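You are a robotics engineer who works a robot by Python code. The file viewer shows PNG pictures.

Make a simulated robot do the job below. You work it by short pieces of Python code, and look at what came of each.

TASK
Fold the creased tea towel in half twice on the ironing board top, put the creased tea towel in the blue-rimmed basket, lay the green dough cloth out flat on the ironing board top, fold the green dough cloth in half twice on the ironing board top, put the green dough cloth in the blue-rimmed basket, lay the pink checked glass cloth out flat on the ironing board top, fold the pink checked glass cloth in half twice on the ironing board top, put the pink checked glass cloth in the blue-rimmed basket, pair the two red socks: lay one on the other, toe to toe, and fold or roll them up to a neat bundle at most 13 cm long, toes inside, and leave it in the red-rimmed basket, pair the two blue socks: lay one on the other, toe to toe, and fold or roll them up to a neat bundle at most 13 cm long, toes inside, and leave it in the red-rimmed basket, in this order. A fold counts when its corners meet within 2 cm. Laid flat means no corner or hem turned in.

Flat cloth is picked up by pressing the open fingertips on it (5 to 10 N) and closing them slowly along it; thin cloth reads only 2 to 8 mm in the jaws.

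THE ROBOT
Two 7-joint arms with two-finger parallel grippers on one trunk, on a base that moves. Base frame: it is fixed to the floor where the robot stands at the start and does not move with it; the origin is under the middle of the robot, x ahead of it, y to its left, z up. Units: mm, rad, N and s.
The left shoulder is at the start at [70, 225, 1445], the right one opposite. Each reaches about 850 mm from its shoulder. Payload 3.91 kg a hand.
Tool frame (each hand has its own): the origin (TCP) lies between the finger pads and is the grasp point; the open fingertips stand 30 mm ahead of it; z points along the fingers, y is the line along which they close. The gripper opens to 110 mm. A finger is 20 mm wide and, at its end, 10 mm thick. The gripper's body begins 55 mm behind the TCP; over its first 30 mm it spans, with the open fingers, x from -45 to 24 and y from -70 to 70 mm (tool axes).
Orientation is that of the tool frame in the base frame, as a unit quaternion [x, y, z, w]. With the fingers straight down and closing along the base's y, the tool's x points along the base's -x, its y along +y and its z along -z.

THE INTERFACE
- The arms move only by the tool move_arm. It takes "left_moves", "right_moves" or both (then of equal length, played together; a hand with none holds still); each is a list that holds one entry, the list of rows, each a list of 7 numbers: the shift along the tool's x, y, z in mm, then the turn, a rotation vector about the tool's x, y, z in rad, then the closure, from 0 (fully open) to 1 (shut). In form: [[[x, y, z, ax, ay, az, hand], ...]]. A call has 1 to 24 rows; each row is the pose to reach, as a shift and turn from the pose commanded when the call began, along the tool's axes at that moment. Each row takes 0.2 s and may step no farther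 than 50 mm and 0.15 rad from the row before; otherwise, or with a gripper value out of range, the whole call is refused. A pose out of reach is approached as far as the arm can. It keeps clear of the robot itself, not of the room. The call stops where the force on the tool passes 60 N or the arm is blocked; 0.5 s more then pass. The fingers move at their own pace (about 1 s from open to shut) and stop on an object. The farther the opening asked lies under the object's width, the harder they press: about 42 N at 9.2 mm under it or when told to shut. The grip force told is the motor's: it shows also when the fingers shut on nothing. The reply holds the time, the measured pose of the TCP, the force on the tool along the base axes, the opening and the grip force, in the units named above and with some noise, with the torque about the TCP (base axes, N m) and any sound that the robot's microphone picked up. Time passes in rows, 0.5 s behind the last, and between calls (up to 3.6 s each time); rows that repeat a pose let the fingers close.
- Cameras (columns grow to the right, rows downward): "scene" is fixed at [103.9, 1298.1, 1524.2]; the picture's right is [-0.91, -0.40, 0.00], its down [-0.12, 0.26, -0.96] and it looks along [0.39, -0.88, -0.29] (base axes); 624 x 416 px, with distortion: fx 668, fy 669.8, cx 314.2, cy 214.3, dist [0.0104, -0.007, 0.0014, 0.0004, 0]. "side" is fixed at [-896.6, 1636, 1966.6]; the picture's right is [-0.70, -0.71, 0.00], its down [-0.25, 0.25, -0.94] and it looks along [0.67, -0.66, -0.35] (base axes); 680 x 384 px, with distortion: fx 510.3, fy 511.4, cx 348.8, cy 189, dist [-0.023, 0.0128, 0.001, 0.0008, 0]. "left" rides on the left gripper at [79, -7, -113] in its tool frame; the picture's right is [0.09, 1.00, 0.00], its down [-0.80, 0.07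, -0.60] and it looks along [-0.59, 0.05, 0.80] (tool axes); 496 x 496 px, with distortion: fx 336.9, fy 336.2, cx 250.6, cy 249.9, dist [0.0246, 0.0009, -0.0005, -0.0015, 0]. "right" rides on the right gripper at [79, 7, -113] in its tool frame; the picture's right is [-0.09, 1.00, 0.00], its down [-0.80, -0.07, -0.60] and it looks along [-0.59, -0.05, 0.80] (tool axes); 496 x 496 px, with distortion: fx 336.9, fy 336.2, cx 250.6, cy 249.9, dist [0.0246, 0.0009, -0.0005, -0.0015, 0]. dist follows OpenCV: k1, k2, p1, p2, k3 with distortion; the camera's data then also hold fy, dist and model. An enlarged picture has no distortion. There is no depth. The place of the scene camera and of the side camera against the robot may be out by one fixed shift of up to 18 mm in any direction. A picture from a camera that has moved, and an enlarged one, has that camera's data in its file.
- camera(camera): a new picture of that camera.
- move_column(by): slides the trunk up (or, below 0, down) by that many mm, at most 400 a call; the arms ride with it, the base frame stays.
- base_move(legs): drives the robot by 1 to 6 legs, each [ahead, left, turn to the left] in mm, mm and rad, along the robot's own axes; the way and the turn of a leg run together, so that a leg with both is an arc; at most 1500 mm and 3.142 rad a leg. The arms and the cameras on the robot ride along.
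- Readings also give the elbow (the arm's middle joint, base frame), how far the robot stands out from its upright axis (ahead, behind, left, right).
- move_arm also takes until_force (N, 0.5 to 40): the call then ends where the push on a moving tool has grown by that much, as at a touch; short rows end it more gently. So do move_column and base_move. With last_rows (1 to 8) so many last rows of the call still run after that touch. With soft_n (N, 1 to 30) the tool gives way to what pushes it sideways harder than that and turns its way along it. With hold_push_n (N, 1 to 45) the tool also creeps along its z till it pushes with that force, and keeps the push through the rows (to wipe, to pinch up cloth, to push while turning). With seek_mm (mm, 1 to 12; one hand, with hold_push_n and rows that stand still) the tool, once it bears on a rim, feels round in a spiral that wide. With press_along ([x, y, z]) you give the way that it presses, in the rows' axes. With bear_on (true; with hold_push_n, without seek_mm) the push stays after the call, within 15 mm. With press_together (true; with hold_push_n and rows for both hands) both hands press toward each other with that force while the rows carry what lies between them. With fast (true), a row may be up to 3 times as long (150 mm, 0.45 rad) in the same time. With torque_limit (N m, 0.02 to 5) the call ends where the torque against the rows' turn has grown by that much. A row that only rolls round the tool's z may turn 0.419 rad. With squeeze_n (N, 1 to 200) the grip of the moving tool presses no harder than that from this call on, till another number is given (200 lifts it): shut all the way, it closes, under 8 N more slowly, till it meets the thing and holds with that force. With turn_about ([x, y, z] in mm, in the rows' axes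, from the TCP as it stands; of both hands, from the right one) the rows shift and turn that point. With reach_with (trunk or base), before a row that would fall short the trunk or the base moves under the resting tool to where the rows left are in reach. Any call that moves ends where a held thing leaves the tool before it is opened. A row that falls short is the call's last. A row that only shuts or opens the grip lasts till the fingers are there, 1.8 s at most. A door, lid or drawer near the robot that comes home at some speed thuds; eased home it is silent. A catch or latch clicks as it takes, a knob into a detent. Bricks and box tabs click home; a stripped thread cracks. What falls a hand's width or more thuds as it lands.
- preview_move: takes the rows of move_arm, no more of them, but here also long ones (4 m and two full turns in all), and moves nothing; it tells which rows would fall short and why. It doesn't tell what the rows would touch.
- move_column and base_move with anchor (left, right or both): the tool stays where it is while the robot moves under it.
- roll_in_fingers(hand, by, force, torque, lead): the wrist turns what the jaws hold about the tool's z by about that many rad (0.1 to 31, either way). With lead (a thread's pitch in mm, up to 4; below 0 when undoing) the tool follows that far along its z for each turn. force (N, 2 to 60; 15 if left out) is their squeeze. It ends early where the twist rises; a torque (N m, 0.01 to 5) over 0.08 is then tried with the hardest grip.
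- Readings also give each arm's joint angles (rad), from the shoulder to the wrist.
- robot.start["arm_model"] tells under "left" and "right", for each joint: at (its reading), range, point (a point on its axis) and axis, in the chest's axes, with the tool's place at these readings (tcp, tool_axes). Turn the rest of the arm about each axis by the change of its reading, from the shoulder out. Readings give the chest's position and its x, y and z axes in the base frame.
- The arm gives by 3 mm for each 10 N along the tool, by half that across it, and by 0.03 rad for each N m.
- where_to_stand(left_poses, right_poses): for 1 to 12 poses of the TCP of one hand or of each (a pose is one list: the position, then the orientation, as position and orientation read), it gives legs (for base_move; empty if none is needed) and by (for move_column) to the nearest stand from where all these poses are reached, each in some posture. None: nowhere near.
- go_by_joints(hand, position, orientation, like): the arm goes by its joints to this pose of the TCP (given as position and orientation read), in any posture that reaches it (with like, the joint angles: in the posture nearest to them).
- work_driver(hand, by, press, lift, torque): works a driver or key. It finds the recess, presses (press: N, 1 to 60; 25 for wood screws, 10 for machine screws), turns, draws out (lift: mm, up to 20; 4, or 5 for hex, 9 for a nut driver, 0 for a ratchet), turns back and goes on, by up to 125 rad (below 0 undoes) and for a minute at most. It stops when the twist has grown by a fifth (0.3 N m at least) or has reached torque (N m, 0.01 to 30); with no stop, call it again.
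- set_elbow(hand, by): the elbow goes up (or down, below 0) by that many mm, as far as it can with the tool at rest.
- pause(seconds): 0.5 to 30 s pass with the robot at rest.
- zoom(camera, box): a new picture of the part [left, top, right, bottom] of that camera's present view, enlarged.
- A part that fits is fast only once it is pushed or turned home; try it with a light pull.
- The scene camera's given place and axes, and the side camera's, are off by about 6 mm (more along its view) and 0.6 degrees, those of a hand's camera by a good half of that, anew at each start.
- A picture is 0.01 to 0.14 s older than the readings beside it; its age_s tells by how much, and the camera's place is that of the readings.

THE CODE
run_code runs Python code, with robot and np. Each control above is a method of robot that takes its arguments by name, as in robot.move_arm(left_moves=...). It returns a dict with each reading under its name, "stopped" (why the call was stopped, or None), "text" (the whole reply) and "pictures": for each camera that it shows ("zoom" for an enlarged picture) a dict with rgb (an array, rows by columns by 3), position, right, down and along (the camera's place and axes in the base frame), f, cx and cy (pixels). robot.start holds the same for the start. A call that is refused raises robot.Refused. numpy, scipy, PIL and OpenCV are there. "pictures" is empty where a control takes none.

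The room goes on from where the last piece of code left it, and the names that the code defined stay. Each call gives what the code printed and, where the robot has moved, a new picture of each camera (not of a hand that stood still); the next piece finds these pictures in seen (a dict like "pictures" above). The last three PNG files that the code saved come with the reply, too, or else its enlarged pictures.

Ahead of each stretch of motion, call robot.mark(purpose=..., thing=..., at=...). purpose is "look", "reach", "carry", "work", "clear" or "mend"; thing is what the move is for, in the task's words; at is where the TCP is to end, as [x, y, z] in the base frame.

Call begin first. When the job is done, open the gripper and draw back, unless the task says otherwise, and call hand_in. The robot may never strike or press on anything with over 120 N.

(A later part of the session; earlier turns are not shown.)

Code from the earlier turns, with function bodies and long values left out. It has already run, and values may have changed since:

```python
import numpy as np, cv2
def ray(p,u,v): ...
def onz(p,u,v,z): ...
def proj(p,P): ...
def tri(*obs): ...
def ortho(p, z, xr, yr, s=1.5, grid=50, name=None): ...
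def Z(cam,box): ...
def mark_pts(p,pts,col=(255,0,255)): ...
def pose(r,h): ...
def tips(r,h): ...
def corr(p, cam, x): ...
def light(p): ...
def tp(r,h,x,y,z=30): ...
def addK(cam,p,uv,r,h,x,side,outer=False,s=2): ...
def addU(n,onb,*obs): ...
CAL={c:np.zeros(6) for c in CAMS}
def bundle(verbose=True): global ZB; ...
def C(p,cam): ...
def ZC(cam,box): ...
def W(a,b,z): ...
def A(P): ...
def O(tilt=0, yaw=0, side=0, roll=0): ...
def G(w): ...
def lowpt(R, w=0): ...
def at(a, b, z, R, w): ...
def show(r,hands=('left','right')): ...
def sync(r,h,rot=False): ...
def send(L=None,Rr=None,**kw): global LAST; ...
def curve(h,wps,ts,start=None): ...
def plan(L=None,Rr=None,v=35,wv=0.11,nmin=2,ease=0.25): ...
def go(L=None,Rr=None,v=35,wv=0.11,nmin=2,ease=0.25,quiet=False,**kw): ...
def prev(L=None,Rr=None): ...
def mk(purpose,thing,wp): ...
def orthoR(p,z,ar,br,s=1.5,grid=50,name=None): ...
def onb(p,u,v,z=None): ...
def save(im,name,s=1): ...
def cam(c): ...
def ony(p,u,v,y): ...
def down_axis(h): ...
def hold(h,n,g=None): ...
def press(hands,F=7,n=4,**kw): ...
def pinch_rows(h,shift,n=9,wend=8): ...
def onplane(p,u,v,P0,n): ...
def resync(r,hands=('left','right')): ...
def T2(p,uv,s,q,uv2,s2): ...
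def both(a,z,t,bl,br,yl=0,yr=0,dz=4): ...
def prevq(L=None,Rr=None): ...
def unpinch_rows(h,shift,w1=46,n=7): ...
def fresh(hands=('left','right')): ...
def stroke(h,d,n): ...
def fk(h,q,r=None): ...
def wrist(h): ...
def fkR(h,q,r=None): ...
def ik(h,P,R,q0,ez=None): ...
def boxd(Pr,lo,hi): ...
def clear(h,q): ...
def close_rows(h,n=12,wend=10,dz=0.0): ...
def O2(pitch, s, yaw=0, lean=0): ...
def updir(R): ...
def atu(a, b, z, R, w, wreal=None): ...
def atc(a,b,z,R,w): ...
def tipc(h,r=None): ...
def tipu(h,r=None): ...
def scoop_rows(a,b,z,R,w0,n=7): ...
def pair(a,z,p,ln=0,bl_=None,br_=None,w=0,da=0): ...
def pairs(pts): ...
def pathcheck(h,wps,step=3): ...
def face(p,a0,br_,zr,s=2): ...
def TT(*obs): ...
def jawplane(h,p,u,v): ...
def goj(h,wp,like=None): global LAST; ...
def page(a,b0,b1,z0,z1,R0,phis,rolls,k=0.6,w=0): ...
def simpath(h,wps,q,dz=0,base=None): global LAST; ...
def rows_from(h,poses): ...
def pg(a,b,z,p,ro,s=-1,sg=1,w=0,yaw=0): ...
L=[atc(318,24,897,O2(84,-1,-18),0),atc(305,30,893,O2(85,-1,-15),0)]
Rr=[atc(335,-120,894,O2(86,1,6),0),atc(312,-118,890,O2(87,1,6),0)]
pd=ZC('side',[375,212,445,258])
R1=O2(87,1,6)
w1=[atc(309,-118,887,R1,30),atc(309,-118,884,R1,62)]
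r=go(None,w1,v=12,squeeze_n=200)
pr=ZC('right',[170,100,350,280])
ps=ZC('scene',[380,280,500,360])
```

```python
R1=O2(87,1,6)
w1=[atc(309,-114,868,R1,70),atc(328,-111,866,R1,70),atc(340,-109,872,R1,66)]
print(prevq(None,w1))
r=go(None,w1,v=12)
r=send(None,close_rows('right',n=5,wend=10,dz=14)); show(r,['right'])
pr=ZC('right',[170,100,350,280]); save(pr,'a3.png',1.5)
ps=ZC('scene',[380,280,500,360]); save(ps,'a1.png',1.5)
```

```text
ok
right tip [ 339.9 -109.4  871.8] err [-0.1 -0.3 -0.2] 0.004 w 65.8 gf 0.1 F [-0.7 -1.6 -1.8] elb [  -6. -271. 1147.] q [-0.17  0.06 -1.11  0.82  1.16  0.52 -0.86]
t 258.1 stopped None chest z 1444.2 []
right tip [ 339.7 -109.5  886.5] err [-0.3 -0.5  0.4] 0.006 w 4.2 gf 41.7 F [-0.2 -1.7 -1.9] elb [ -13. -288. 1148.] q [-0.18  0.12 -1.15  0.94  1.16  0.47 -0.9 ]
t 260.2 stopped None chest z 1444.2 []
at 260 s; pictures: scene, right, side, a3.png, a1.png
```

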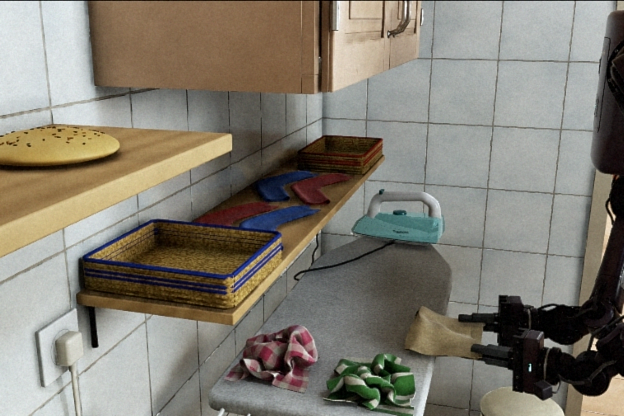

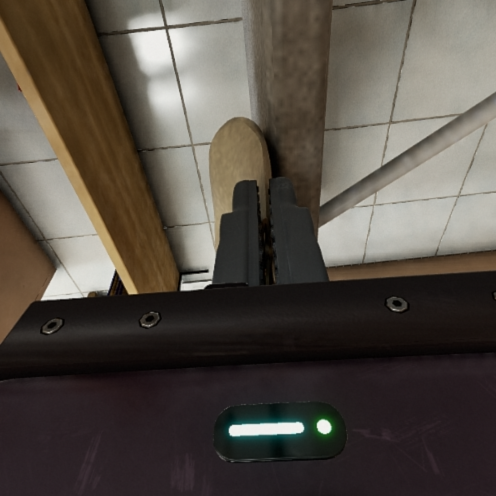

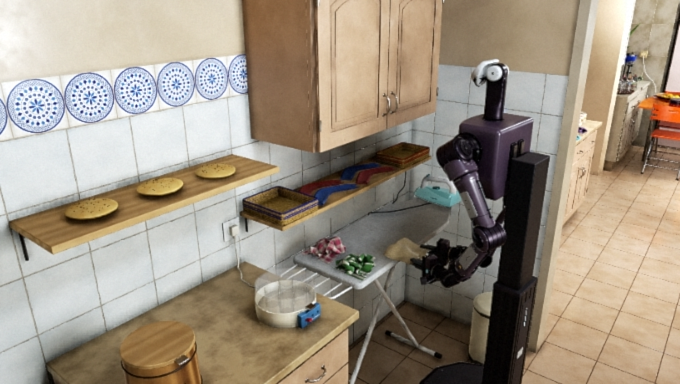

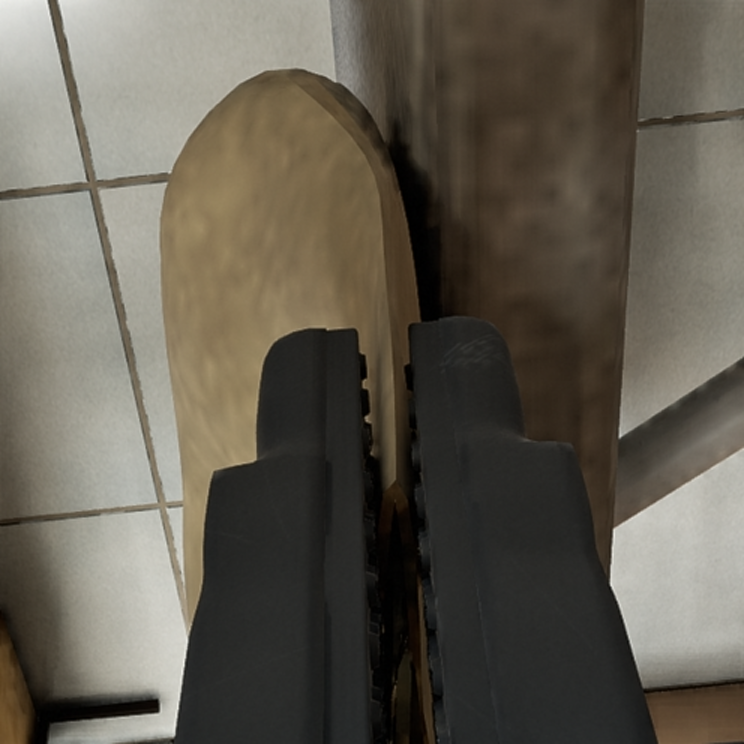

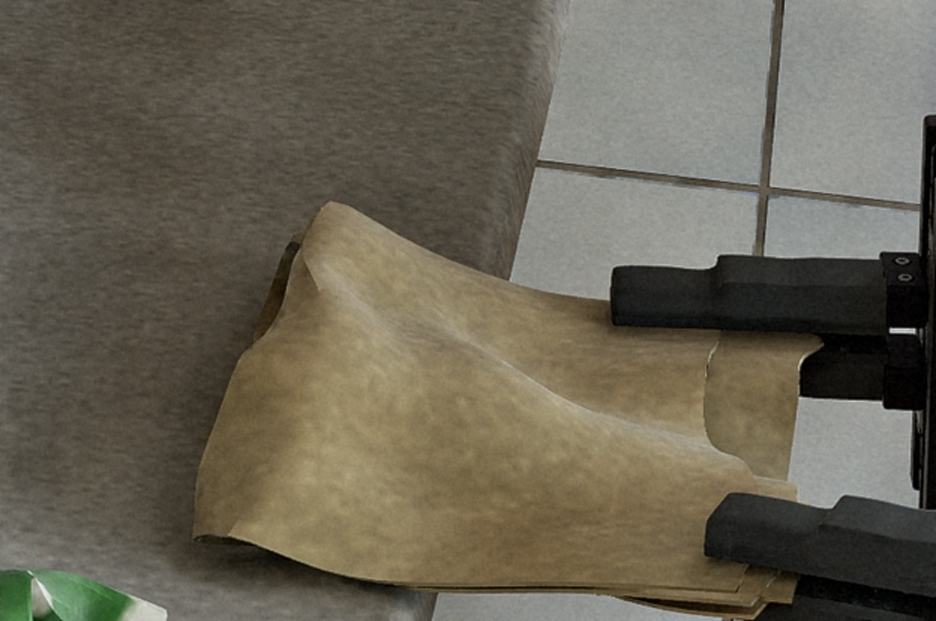

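```python
def pr2(a,z,p,bl=10,br=-140,yl=-25,yr=-3,w=0,da=0):
    return atc(a,bl,z,O2(p,-1,yl),w),atc(a+da,br,z,O2(p,1,yr),w)
def prs(l): return [x[0] for x in l],[x[1] for x in l]
L,Rr=prs([(atc(335,22,930,O2(80,-1,-20),0),atc(355,-124,928,O2(80,1,2),0)),pr2(400,1000,65),pr2(455,1045,52),pr2(505,1048,45)])
print(prevq(L,Rr)); print(pathcheck('left',L),pathcheck('right',Rr))
L2,R2=prs([pr2(505,1000,45),pr2(480,945,52),pr2(440,907,65),pr2(410,894,75)])
print(prevq(L+L2,Rr+R2))
```

```text
ok
({'shelf': 125, 'cup': 221}, 0.0, array([-0.2 ,  0.11, -0.21,  2.  , -0.23, -0.99, -1.42]), array([  34.,  206., 1148.])) ({'shelf': 130, 'cup': 232}, 0.0, array([ 0.09,  0.2 , -0.81,  1.84,  0.77, -1.06, -1.54]), array([  69., -323., 1150.]))
ok
at 260 s; pictures: scene, side
```

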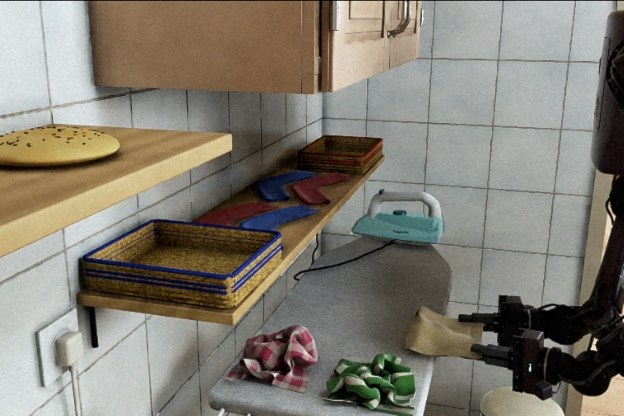

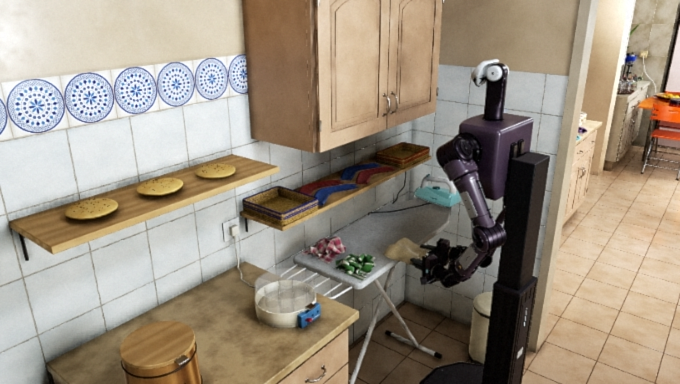

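```python
def O3(p,s,tw=0,yaw=0):
    # closing in the a-z plane; tw: fingers swing toward +b within the pad plane
    for sg in (1,-1):
        R=O2(p,s,yaw,sg*tw)
        if tw==0 or np.sign(A(R.apply([0,0,1]))[1]-A(O2(p,s,yaw,0).apply([0,0,1]))[1])==np.sign(tw): return R
print(A(O3(85,-1,-25).apply([0,0,1])),A(O2(85,-1,-25).apply([0,0,1])),A(O3(85,1,10).apply([0,0,1])))
def pr2(a,z,p,bl=10,br=-140,yl=-23,yr=-3,w=0,da=0):
    return atc(a,bl,z,O3(p,-1,yl),w),atc(a+da,br,z,O3(p,1,yr),w)
L,Rr=prs([(atc(335,22,930,O3(80,-1,-19),0),atc(355,-124,928,O3(80,1,2),0)),pr2(400,1000,65),pr2(455,1045,52),pr2(505,1048,45)])
L2,R2=prs([pr2(505,1000,45),pr2(480,945,52),pr2(440,907,65),pr2(410,894,75)])
ok=prevq(L+L2,Rr+R2); print(ok)
if ok=='ok':
    mk('work','creased tea towel',L[-1])
    r=go(L,Rr,v=32)
    ps=ZC('scene',[310,220,490,360]); save(ps,'a1.png',1.5)
    pd=ZC('side',[355,190,450,265]); save(pd,'a2.png',1.3)
```

```text
[ 0.90285901 -0.42261826 -0.07898993] [ 0.90285901 -0.42101007 -0.08715574] [ 0.98106026  0.17364818 -0.08583165]
ok
left tip [ 505.3   18.6 1045.5] err [-2.6 -0.7  0.2] 0.01 w 4.4 gf 41.9 F [0.7 0.1 2.3] elb [  29.  229. 1152.] q [-0.24  0.18 -0.16  2.02 -0.41 -0.83 -0.96]
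right tip [ 504.  -141.3 1049.2] err [-1.1 -1.4  1.1] 0.007 w 4.0 gf 42.2 F [-1.3  0.1 -1.8] elb [  75. -330. 1152.] q [ 0.11  0.23 -0.86  1.86  0.84 -1.07 -1.59]
t 263.0 stopped None chest z 1444.0 []
at 264 s; pictures: scene, right, left, side, a1.png, a2.png
```

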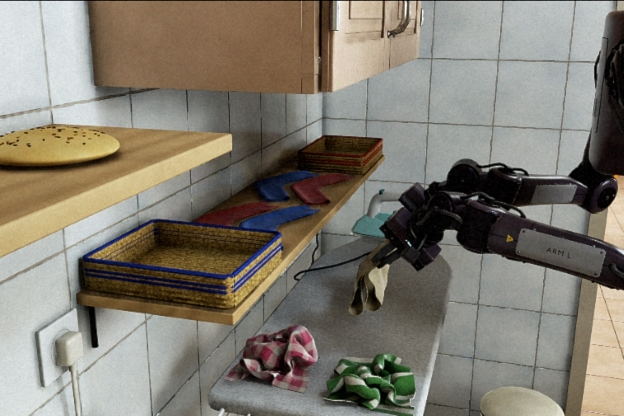

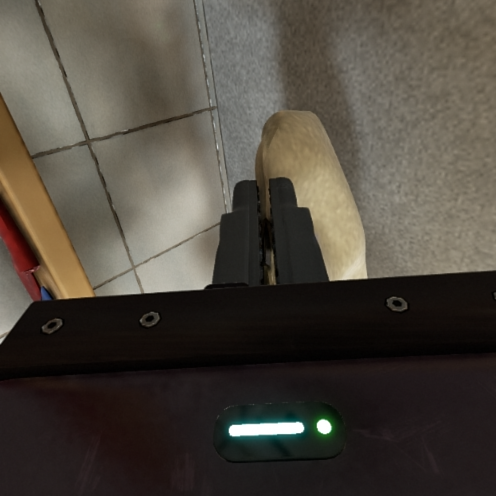

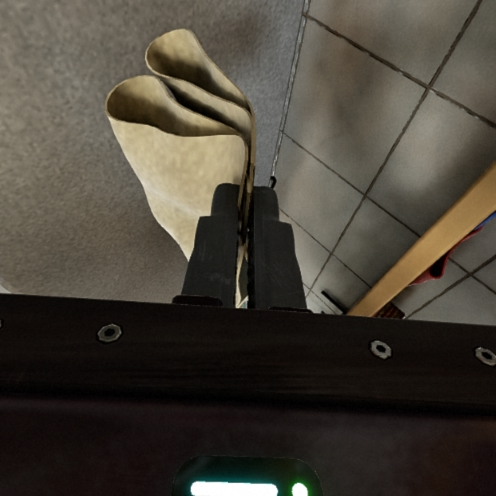

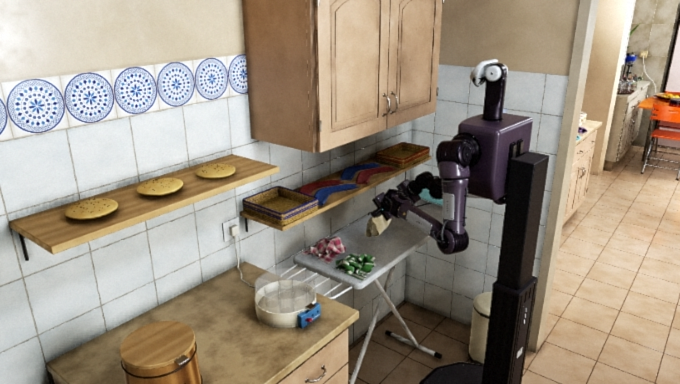

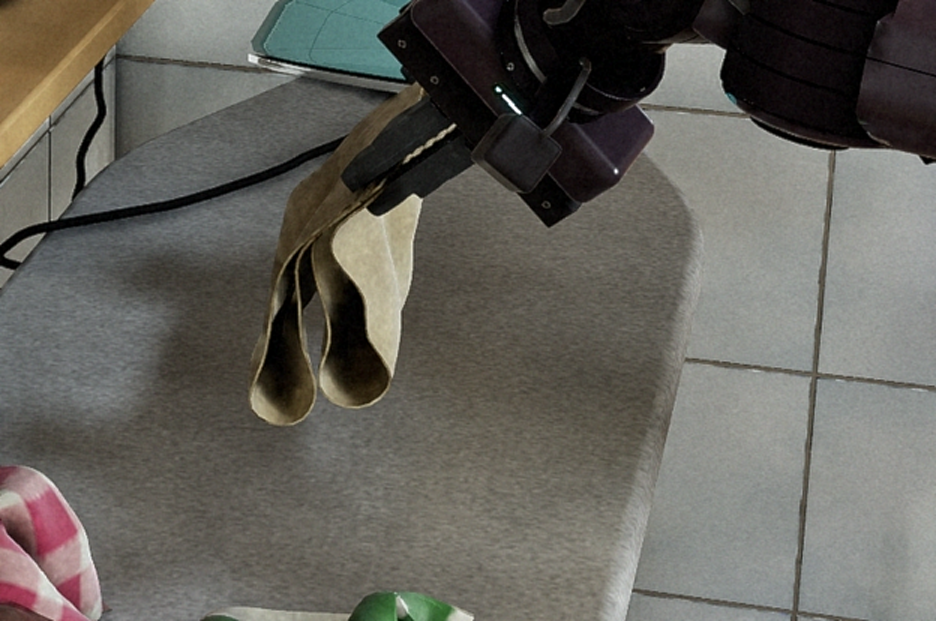

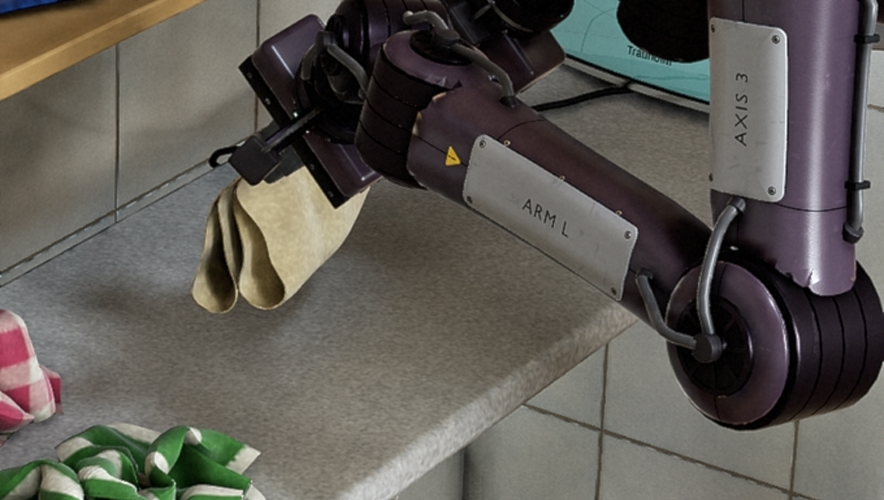

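```python
print(TT((ps,282/1.5,424/1.5),(pd,218/1.3,313/1.3)))
print(TT((ps,356/1.5,407/1.5),(pd,265/1.3,308/1.3)))
```

```text
(array([537.3,  15.4, 928.7]), [0.2, 0.2])
(array([504.1,   7.4, 938.7]), [0.3, 0.3])
at 264 s; pictures: none, as the robot has not moved
```

```python
L2,R2=prs([pr2(535,1022,45),pr2(527,985,46),pr2(495,942,54),pr2(452,908,66),pr2(412,895,75)])
ok=prevq(L2,R2); print(ok)
if ok=='ok':
    mk('work','creased tea towel',L2[-1])
    r=go(L2,R2,v=22)
    ps=ZC('scene',[320,250,480,370]); save(ps,'a1.png',1.5)
    pd=ZC('side',[355,200,450,265]); save(pd,'a2.png',1.3)
```

```text
ok
left tip [415.5  19.7 893.2] err [-0.3  0.4 -0.9] 0.008 w 4.4 gf 42.4 F [-1.   1.2  2.4] elb [ -34.  230. 1170.] q [-0.45  0.18 -0.38  1.44  0.1   0.38 -1.43]
right tip [ 411.6 -140.6  895.5] err [-0.4 -0.6  0.4] 0.003 w 4.0 gf 42.3 F [-0.1 -0.2 -1.5] elb [ -11. -305. 1149.] q [-0.18  0.17 -0.96  1.25  0.92  0.13 -1.16]
t 267.3 stopped None chest z 1444.7 []
at 267 s; pictures: scene, right, left, side, a1.png, a2.png
```

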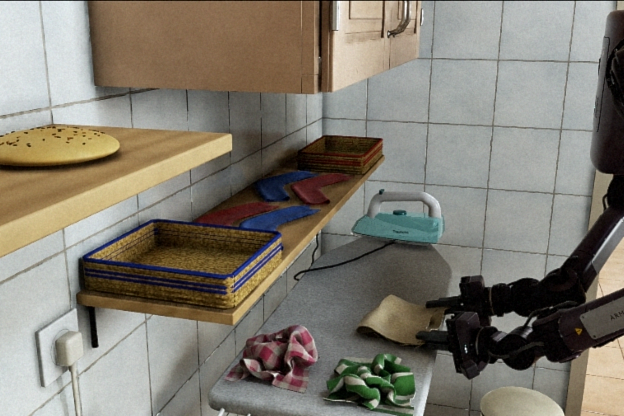

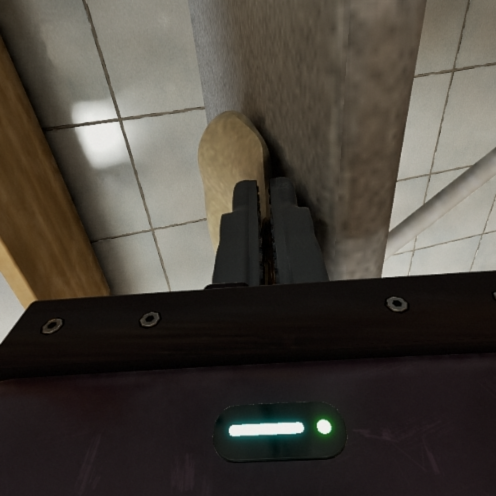

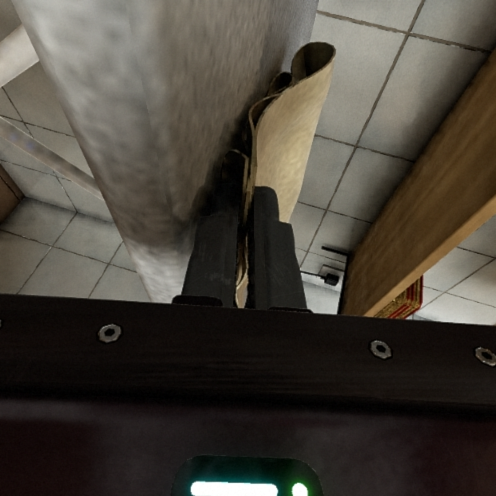

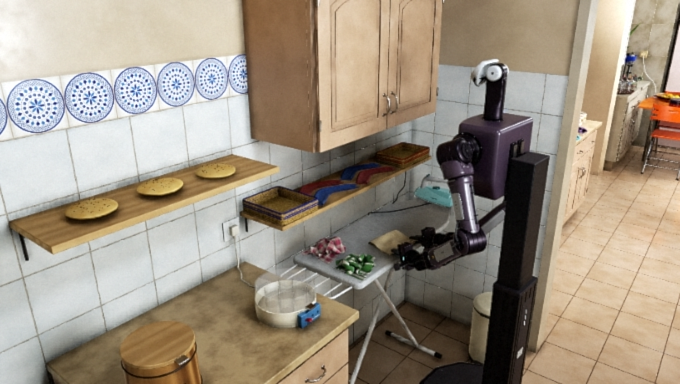

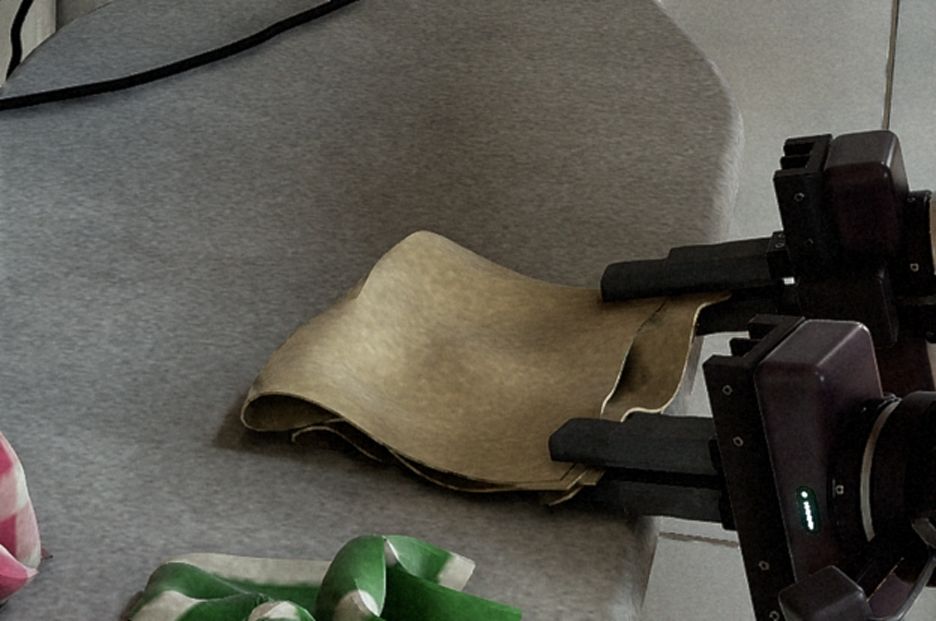

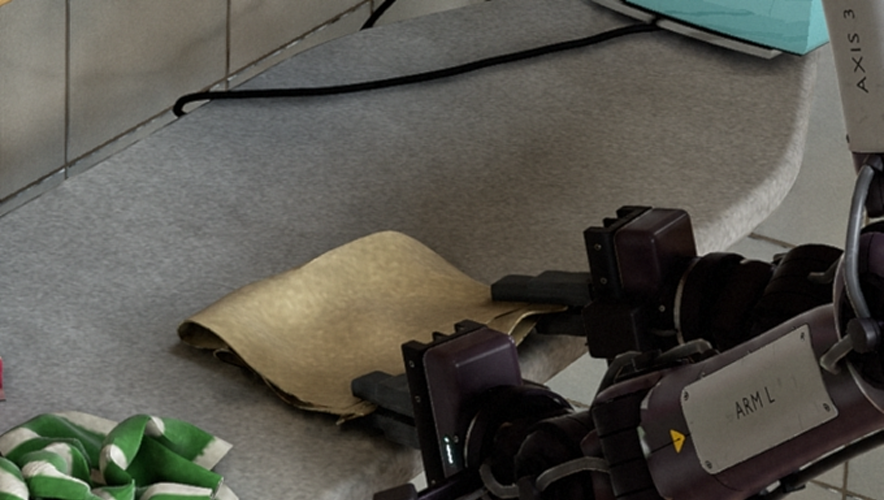

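```python
L2,R2=prs([pr2(412,898,75,w=12),pr2(410,902,75,w=20)])
mk('clear','creased tea towel',pr2(335,905,80)[0])
l,r_=plan(L2,R2,v=5,nmin=3); 
L3,R3=prs([pr2(385,903,77,bl=14,w=20),pr2(340,905,80,bl=24,w=24)])
send(l+[l[-1]],r_+[r_[-1]]); r=go(L3,R3,v=22)
ps=ZC('scene',[340,270,470,370]); save(ps,'a1.png',1.5)
pd=ZC('side',[360,210,440,260]); save(pd,'a2.png',1.3)
save(orthoR(ps,885,(320,600),(-220,120),2.5),'a3.png')
```

```text
left tip [343.6  33.6 903.2] err [-0.3  0.4 -1.2] 0.002 w 24.2 gf 0.1 F [-1.1  1.6  1. ] elb [ -78.  242. 1195.] q [-0.63  0.2  -0.38  1.49  0.14  0.58 -1.48]
right tip [ 339.2 -140.4  905.6] err [-0.9 -0.5  0.5] 0.006 w 24.0 gf 0.0 F [-0.  -0.9 -2.7] elb [ -52. -307. 1159.] q [-0.32  0.19 -1.    1.27  1.06  0.32 -1.13]
t 269.8 stopped None chest z 1444.7 []
at 270 s; pictures: scene, right, left, side, a1.png, a2.png, a3.png
```

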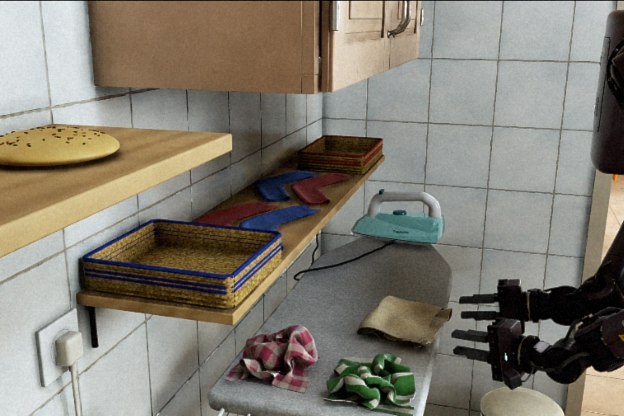

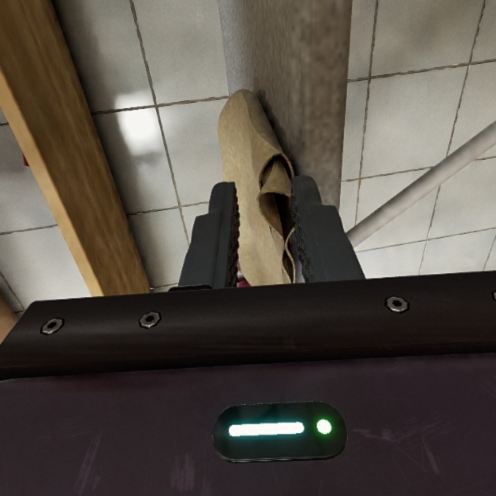

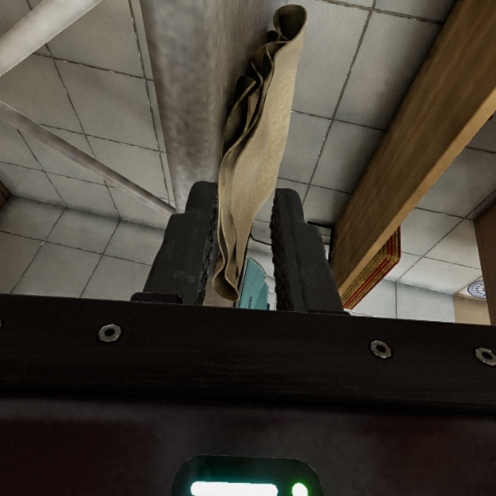

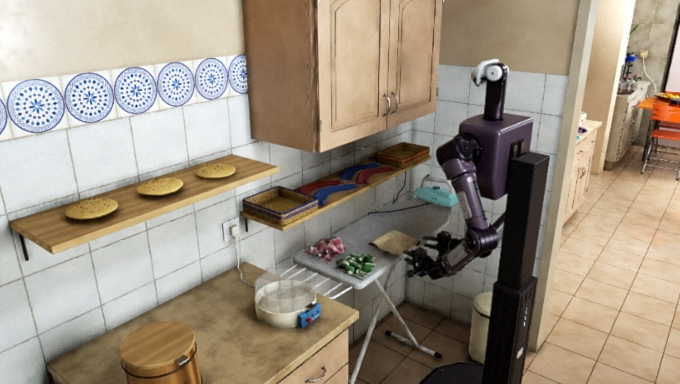

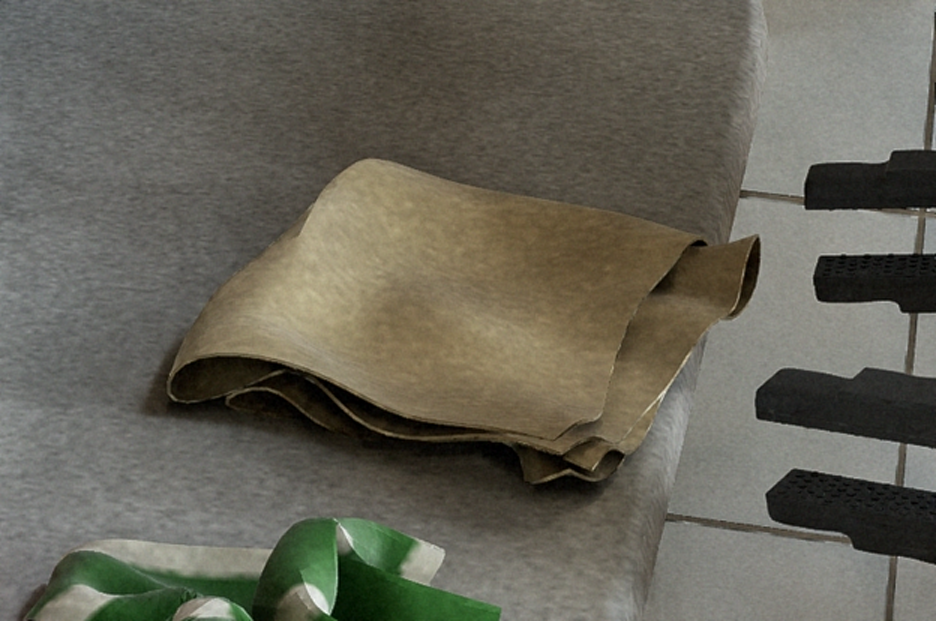

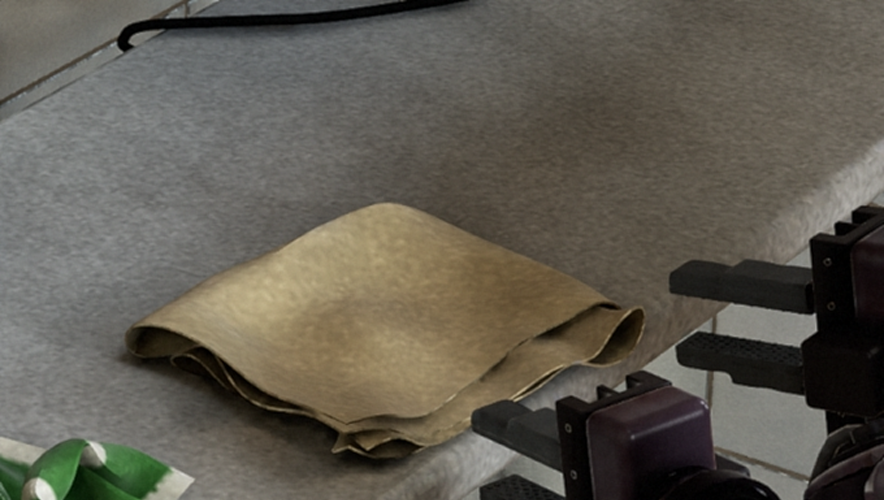

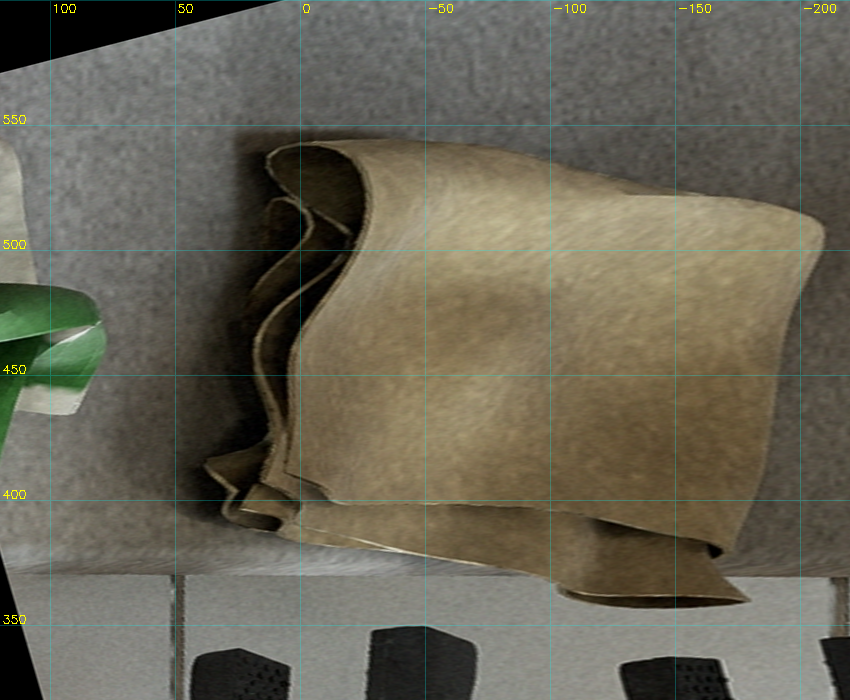

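```python
ps=ZC('scene',[402,332,438,356]); save(ps,'a1.png',1.5)
pd=ZC('side',[382,245,406,260]); save(pd,'a2.png',1.3)
pl=ZC('left',[190,60,310,180]); save(pl,'a3.png',1.5)
```

```text
at 270 s; pictures: a1.png, a2.png, a3.png
```

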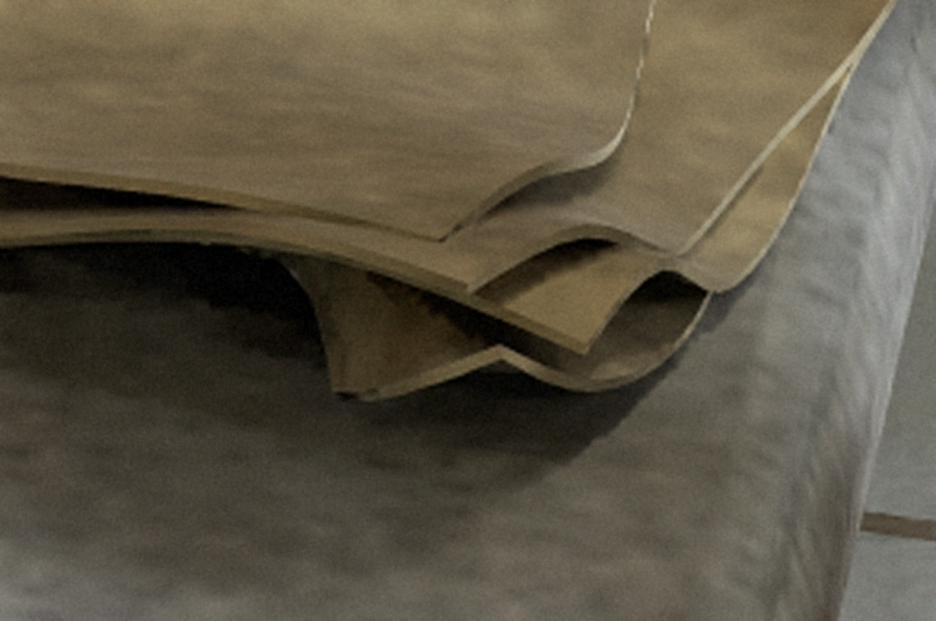

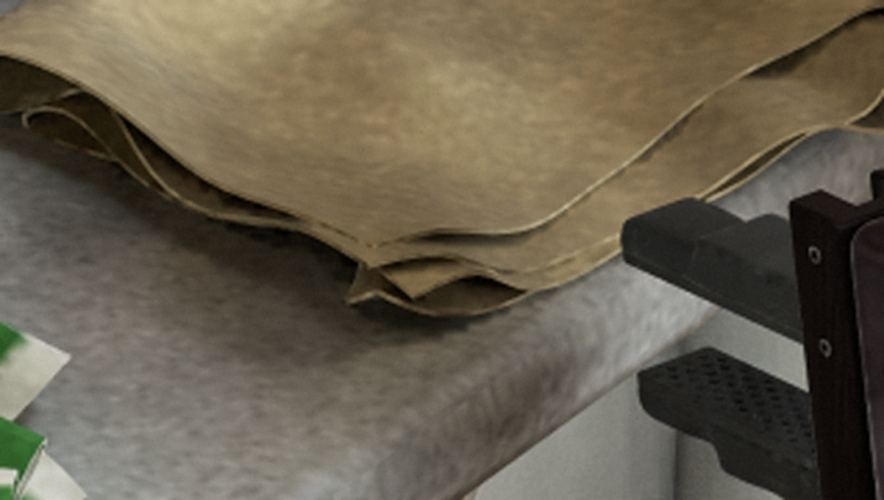

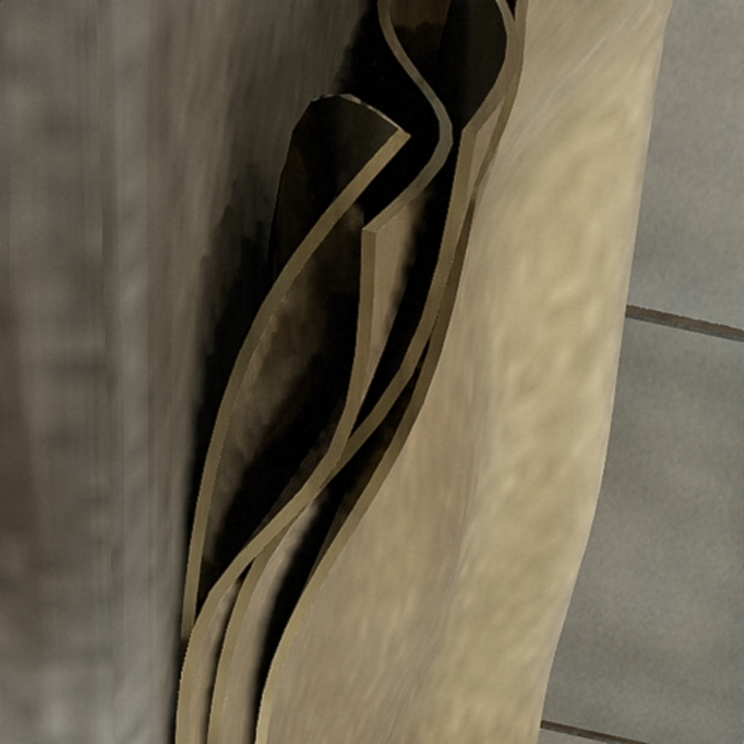

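```python
C=[TT((ps,443/1.5,238/1.5),(pd,374/1.3,245/1.3)),
TT((ps,470/1.5,290/1.5),(pd,370/1.3,266/1.3),(pl,466/1.5,128/1.5)),
TT((ps,586/1.5,350/1.5),(pd,412/1.3,297/1.3),(pl,368/1.5,230/1.5)),
TT((ps,500/1.5,348/1.5),(pd,378/1.3,290/1.3),(pl,408/1.5,135/1.5))]
for c in C: print(c)
X=np.array([c[0] for c in C]); print(np.linalg.norm(X[:,None]-X[None],axis=2).round(1))
```

```text
(array([408. ,  33.1, 898.8]), [0.1, 0.1])
(array([403.6,  43.8, 899.8]), [0.8, 1.2, 0.6])
(array([394.1,  40.2, 893.8]), [0.6, 0.7, 0.5])
(array([400.8,  44.4, 895.2]), [0.8, 1.0, 0.6])
[[ 0.  11.6 16.4 13.9]
 [11.6  0.  11.8  5.4]
 [16.4 11.8  0.   8. ]
 [13.9  5.4  8.   0. ]]
at 270 s; pictures: none, as the robot has not moved
```

```python
ps=ZC('scene',[420,298,462,326]); save(ps,'a1.png',1.5)
pd=ZC('side',[402,234,426,249]); save(pd,'a2.png',1.3)
pr=ZC('right',[215,130,335,250]); save(pr,'a3.png',1.5)
```

```text
Traceback (most recent call last):
  File "code104", line 1, in <module>
    ps=ZC('scene',[420,298,462,326]); save(ps,'a1.png',1.5)
  File "code8", line 2, in ZC
    def ZC(cam,box): return C(Z(cam,box),cam)
                            ~^^^^^^^^^^^^^^^^
TypeError: 'list' object is not callable
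at 270 s; pictures: 389_zoom.png
```

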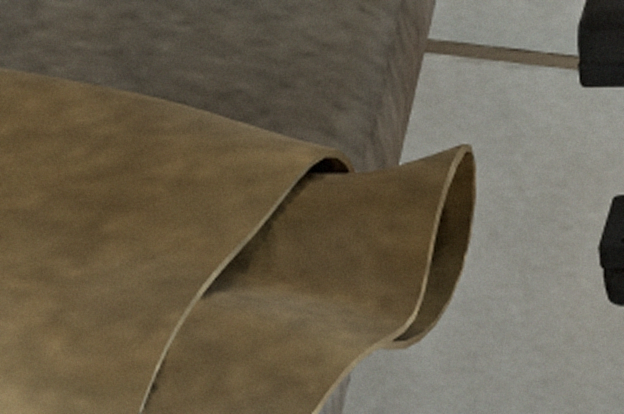

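```python
def C(p,cam): return corr(p,cam,CAL[cam])
_KEEP={n:globals()[n] for n in ['A','C','G','O','W','Z','ZC','cam','TT','RW','RD','CAL','AM','ZB','at','go','mk','send','plan','pose','show','save','face','clear','press','hold','page','pair','pairs','proj','ray','tri','sync','curve','ik','fk']}
def restore(): globals().update(_KEEP)
ps=ZC('scene',[420,298,462,326]); save(ps,'a1.png',1.5)
pd=ZC('side',[402,234,426,249]); save(pd,'a2.png',1.3)
pr=ZC('right',[215,130,335,250]); save(pr,'a3.png',1.5)
```

```text
at 270 s; pictures: a1.png, a2.png, a3.png
```

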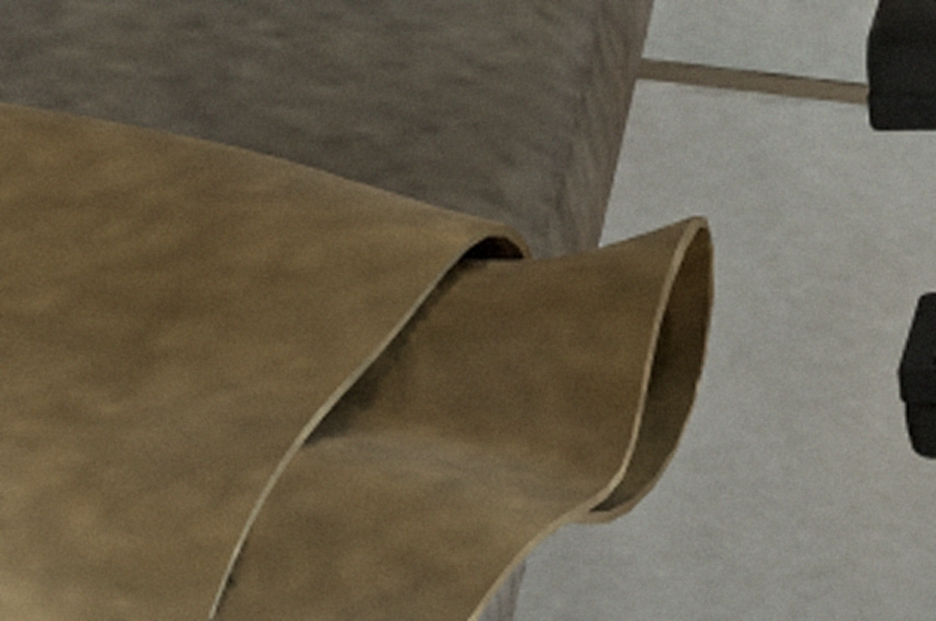

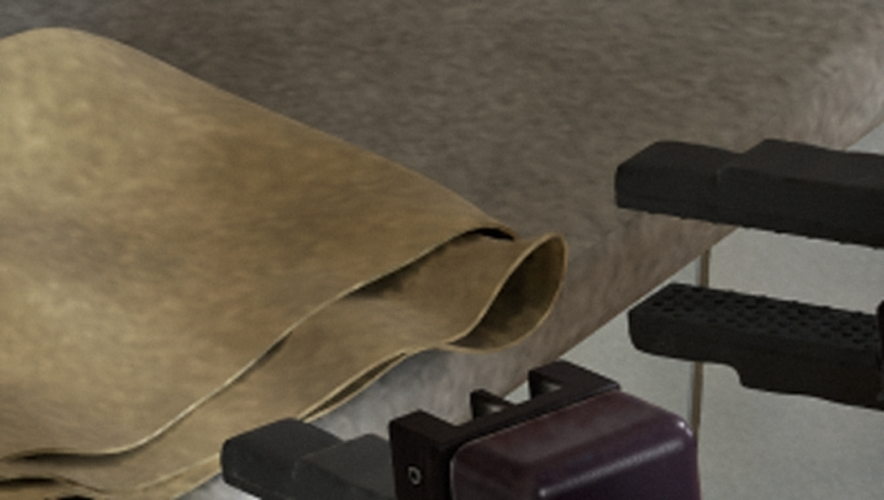

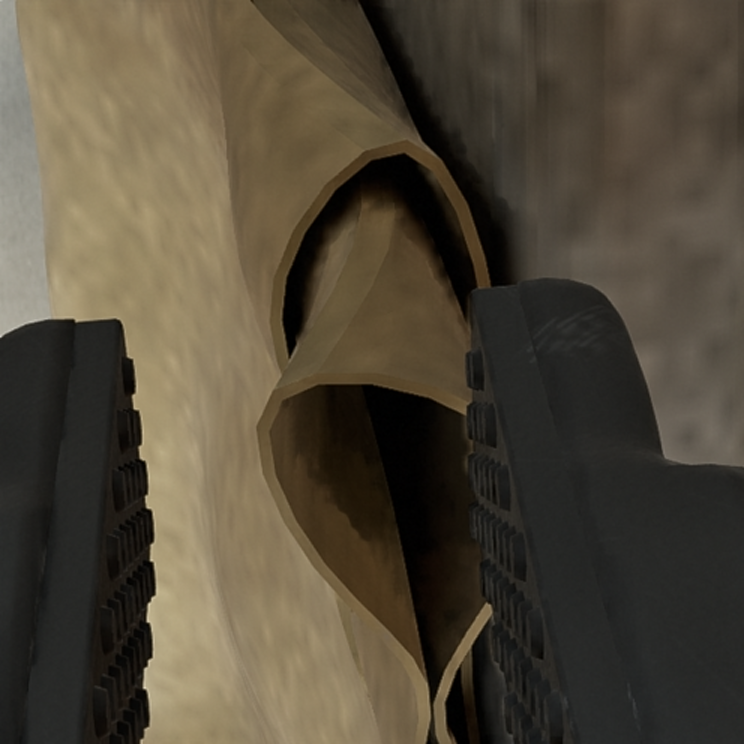

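```python
print(TT((ps,697/1.5,217/1.5),(pr,260/1.5,428/1.5),(pd,555/1.3,233/1.3)))
print(TT((ps,605/1.5,522/1.5),(pd,490/1.3,350/1.3)))
print(TT((ps,565/1.5,520/1.5),(pr,432/1.5,715/1.5),(pd,440/1.3,346/1.3)))
print(TT((ps,508/1.5,226/1.5),(pr,405/1.5,143/1.5)))
```

```text
(array([ 356.8, -133.3,  906.1]), [0.9, 1.0, 0.9])
(array([ 363.8, -119.8,  878. ]), [0.6, 0.6])
(array([365.1, -95.4, 889.8]), [1.6, 1.5, 1.5])
(array([ 376.3, -151. ,  891.4]), [2.7, 2.7])
at 270 s; pictures: none, as the robot has not moved
```

```python
R1=O3(85,1,0)
w1=[atc(348,-131,896,R1,48),atc(368.5,-126,894,R1,54),atc(368.5,-126,906,R1,28),atc(376,-126,906,R1,24)]
mk('reach','creased tea towel',w1[-1])
l,a_=plan(None,w1[:2],v=14); 
rows=a_+[w1[1],atc(368.5,-126,900,R1,42),w1[2],w1[2],w1[3],atc(376,-126,903,R1,12),atc(376,-126,900,R1,0),atc(376,-126,900,R1,0),atc(376,-126,900,R1,0)]
r=send(None,rows); show(r,['right'])
pr=ZC('right',[190,110,350,270]); save(pr,'a3.png',1.2)
ps=ZC('scene',[360,280,480,360]); save(ps,'a1.png',1.5)
```

```text
right tip [ 375.  -126.3  900.8] err [-1.  -0.3  0.8] 0.003 w 2.4 gf 42.2 F [-0.3 -0.7 -0.5] elb [ -22. -285. 1150.] q [-0.23  0.11 -0.97  1.09  1.02  0.42 -1.07]
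t 272.7 stopped None chest z 1444.7 []
at 273 s; pictures: scene, right, side, a3.png, a1.png
```

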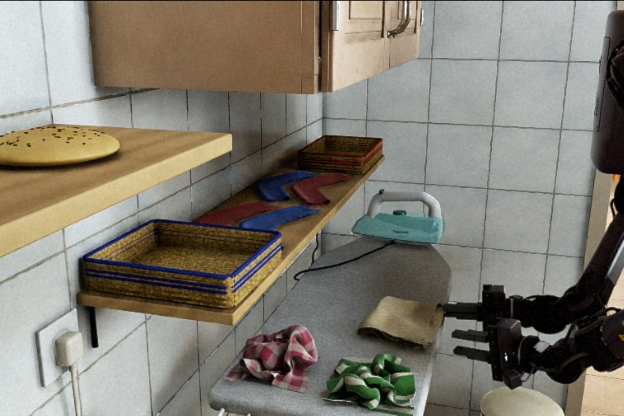

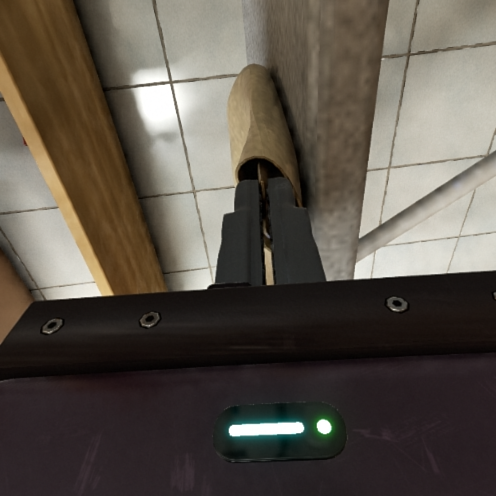

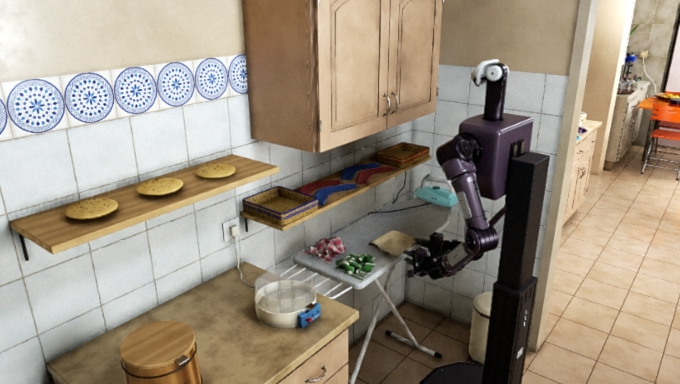

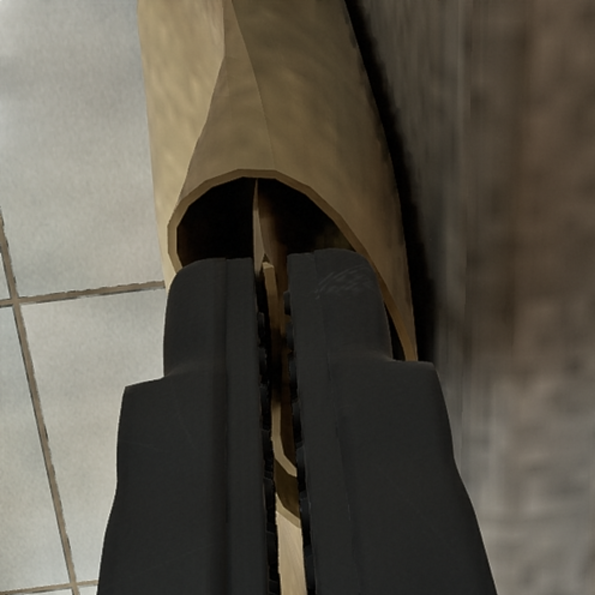

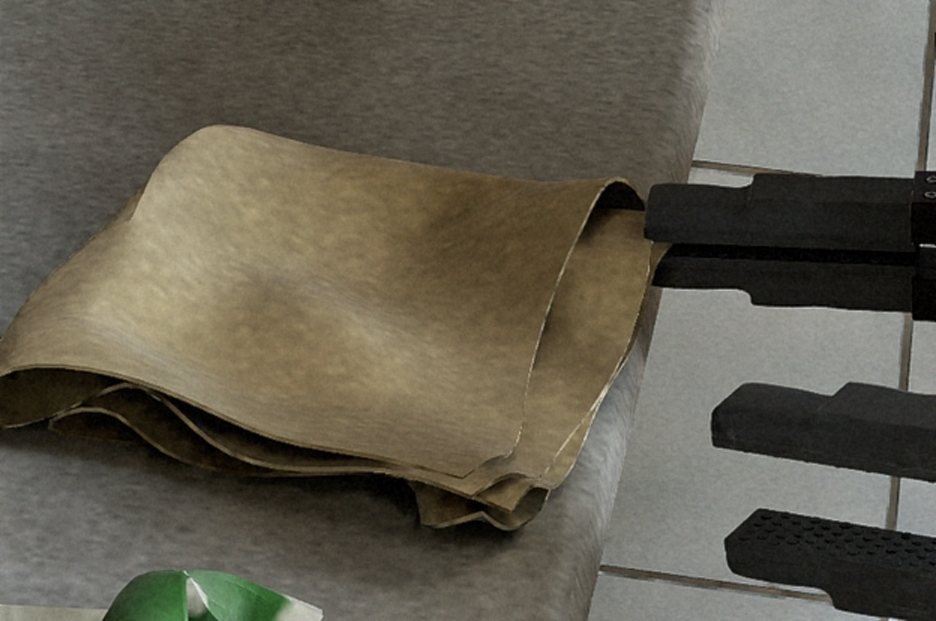

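```python
Rr=[atc(350,-150,895,O3(85,1,4),0),atc(326,-175,889,O3(86,1,8),0)]
L=[atc(325,10,895,O3(84,-1,-15),45),atc(312,-15,886,O3(86,-1,-10),62)]
print(prevq(L,Rr))
mk('carry','creased tea towel',Rr[-1])
r=go(L,Rr,v=10)
ps=ZC('scene',[360,270,490,360]); save(ps,'a1.png',1.5)
pd=ZC('side',[375,212,445,258]); save(pd,'a2.png',1.3)
save(orthoR(ps,890,(280,560),(-250,90),2.5),'a3.png')
```

```text
ok
left tip [311.2 -15.7 884.9] err [-0.8 -0.5 -1.2] 0.008 w 62.3 gf 0.2 F [-1.   1.6  0.6] elb [ -76.  154. 1186.] q [-0.58 -0.09 -0.39  1.2   0.32  0.86 -1.59]
right tip [ 325.8 -175.5  889.3] err [-0.2 -0.4  0.2] 0.005 w 2.4 gf 42.6 F [-1.2 -2.4 -0.9] elb [ -46. -344. 1164.] q [-0.3   0.32 -0.99  1.16  0.99  0.54 -0.95]
t 275.4 stopped None chest z 1444.7 []
at 276 s; pictures: scene, right, left, side, a1.png, a2.png, a3.png
```

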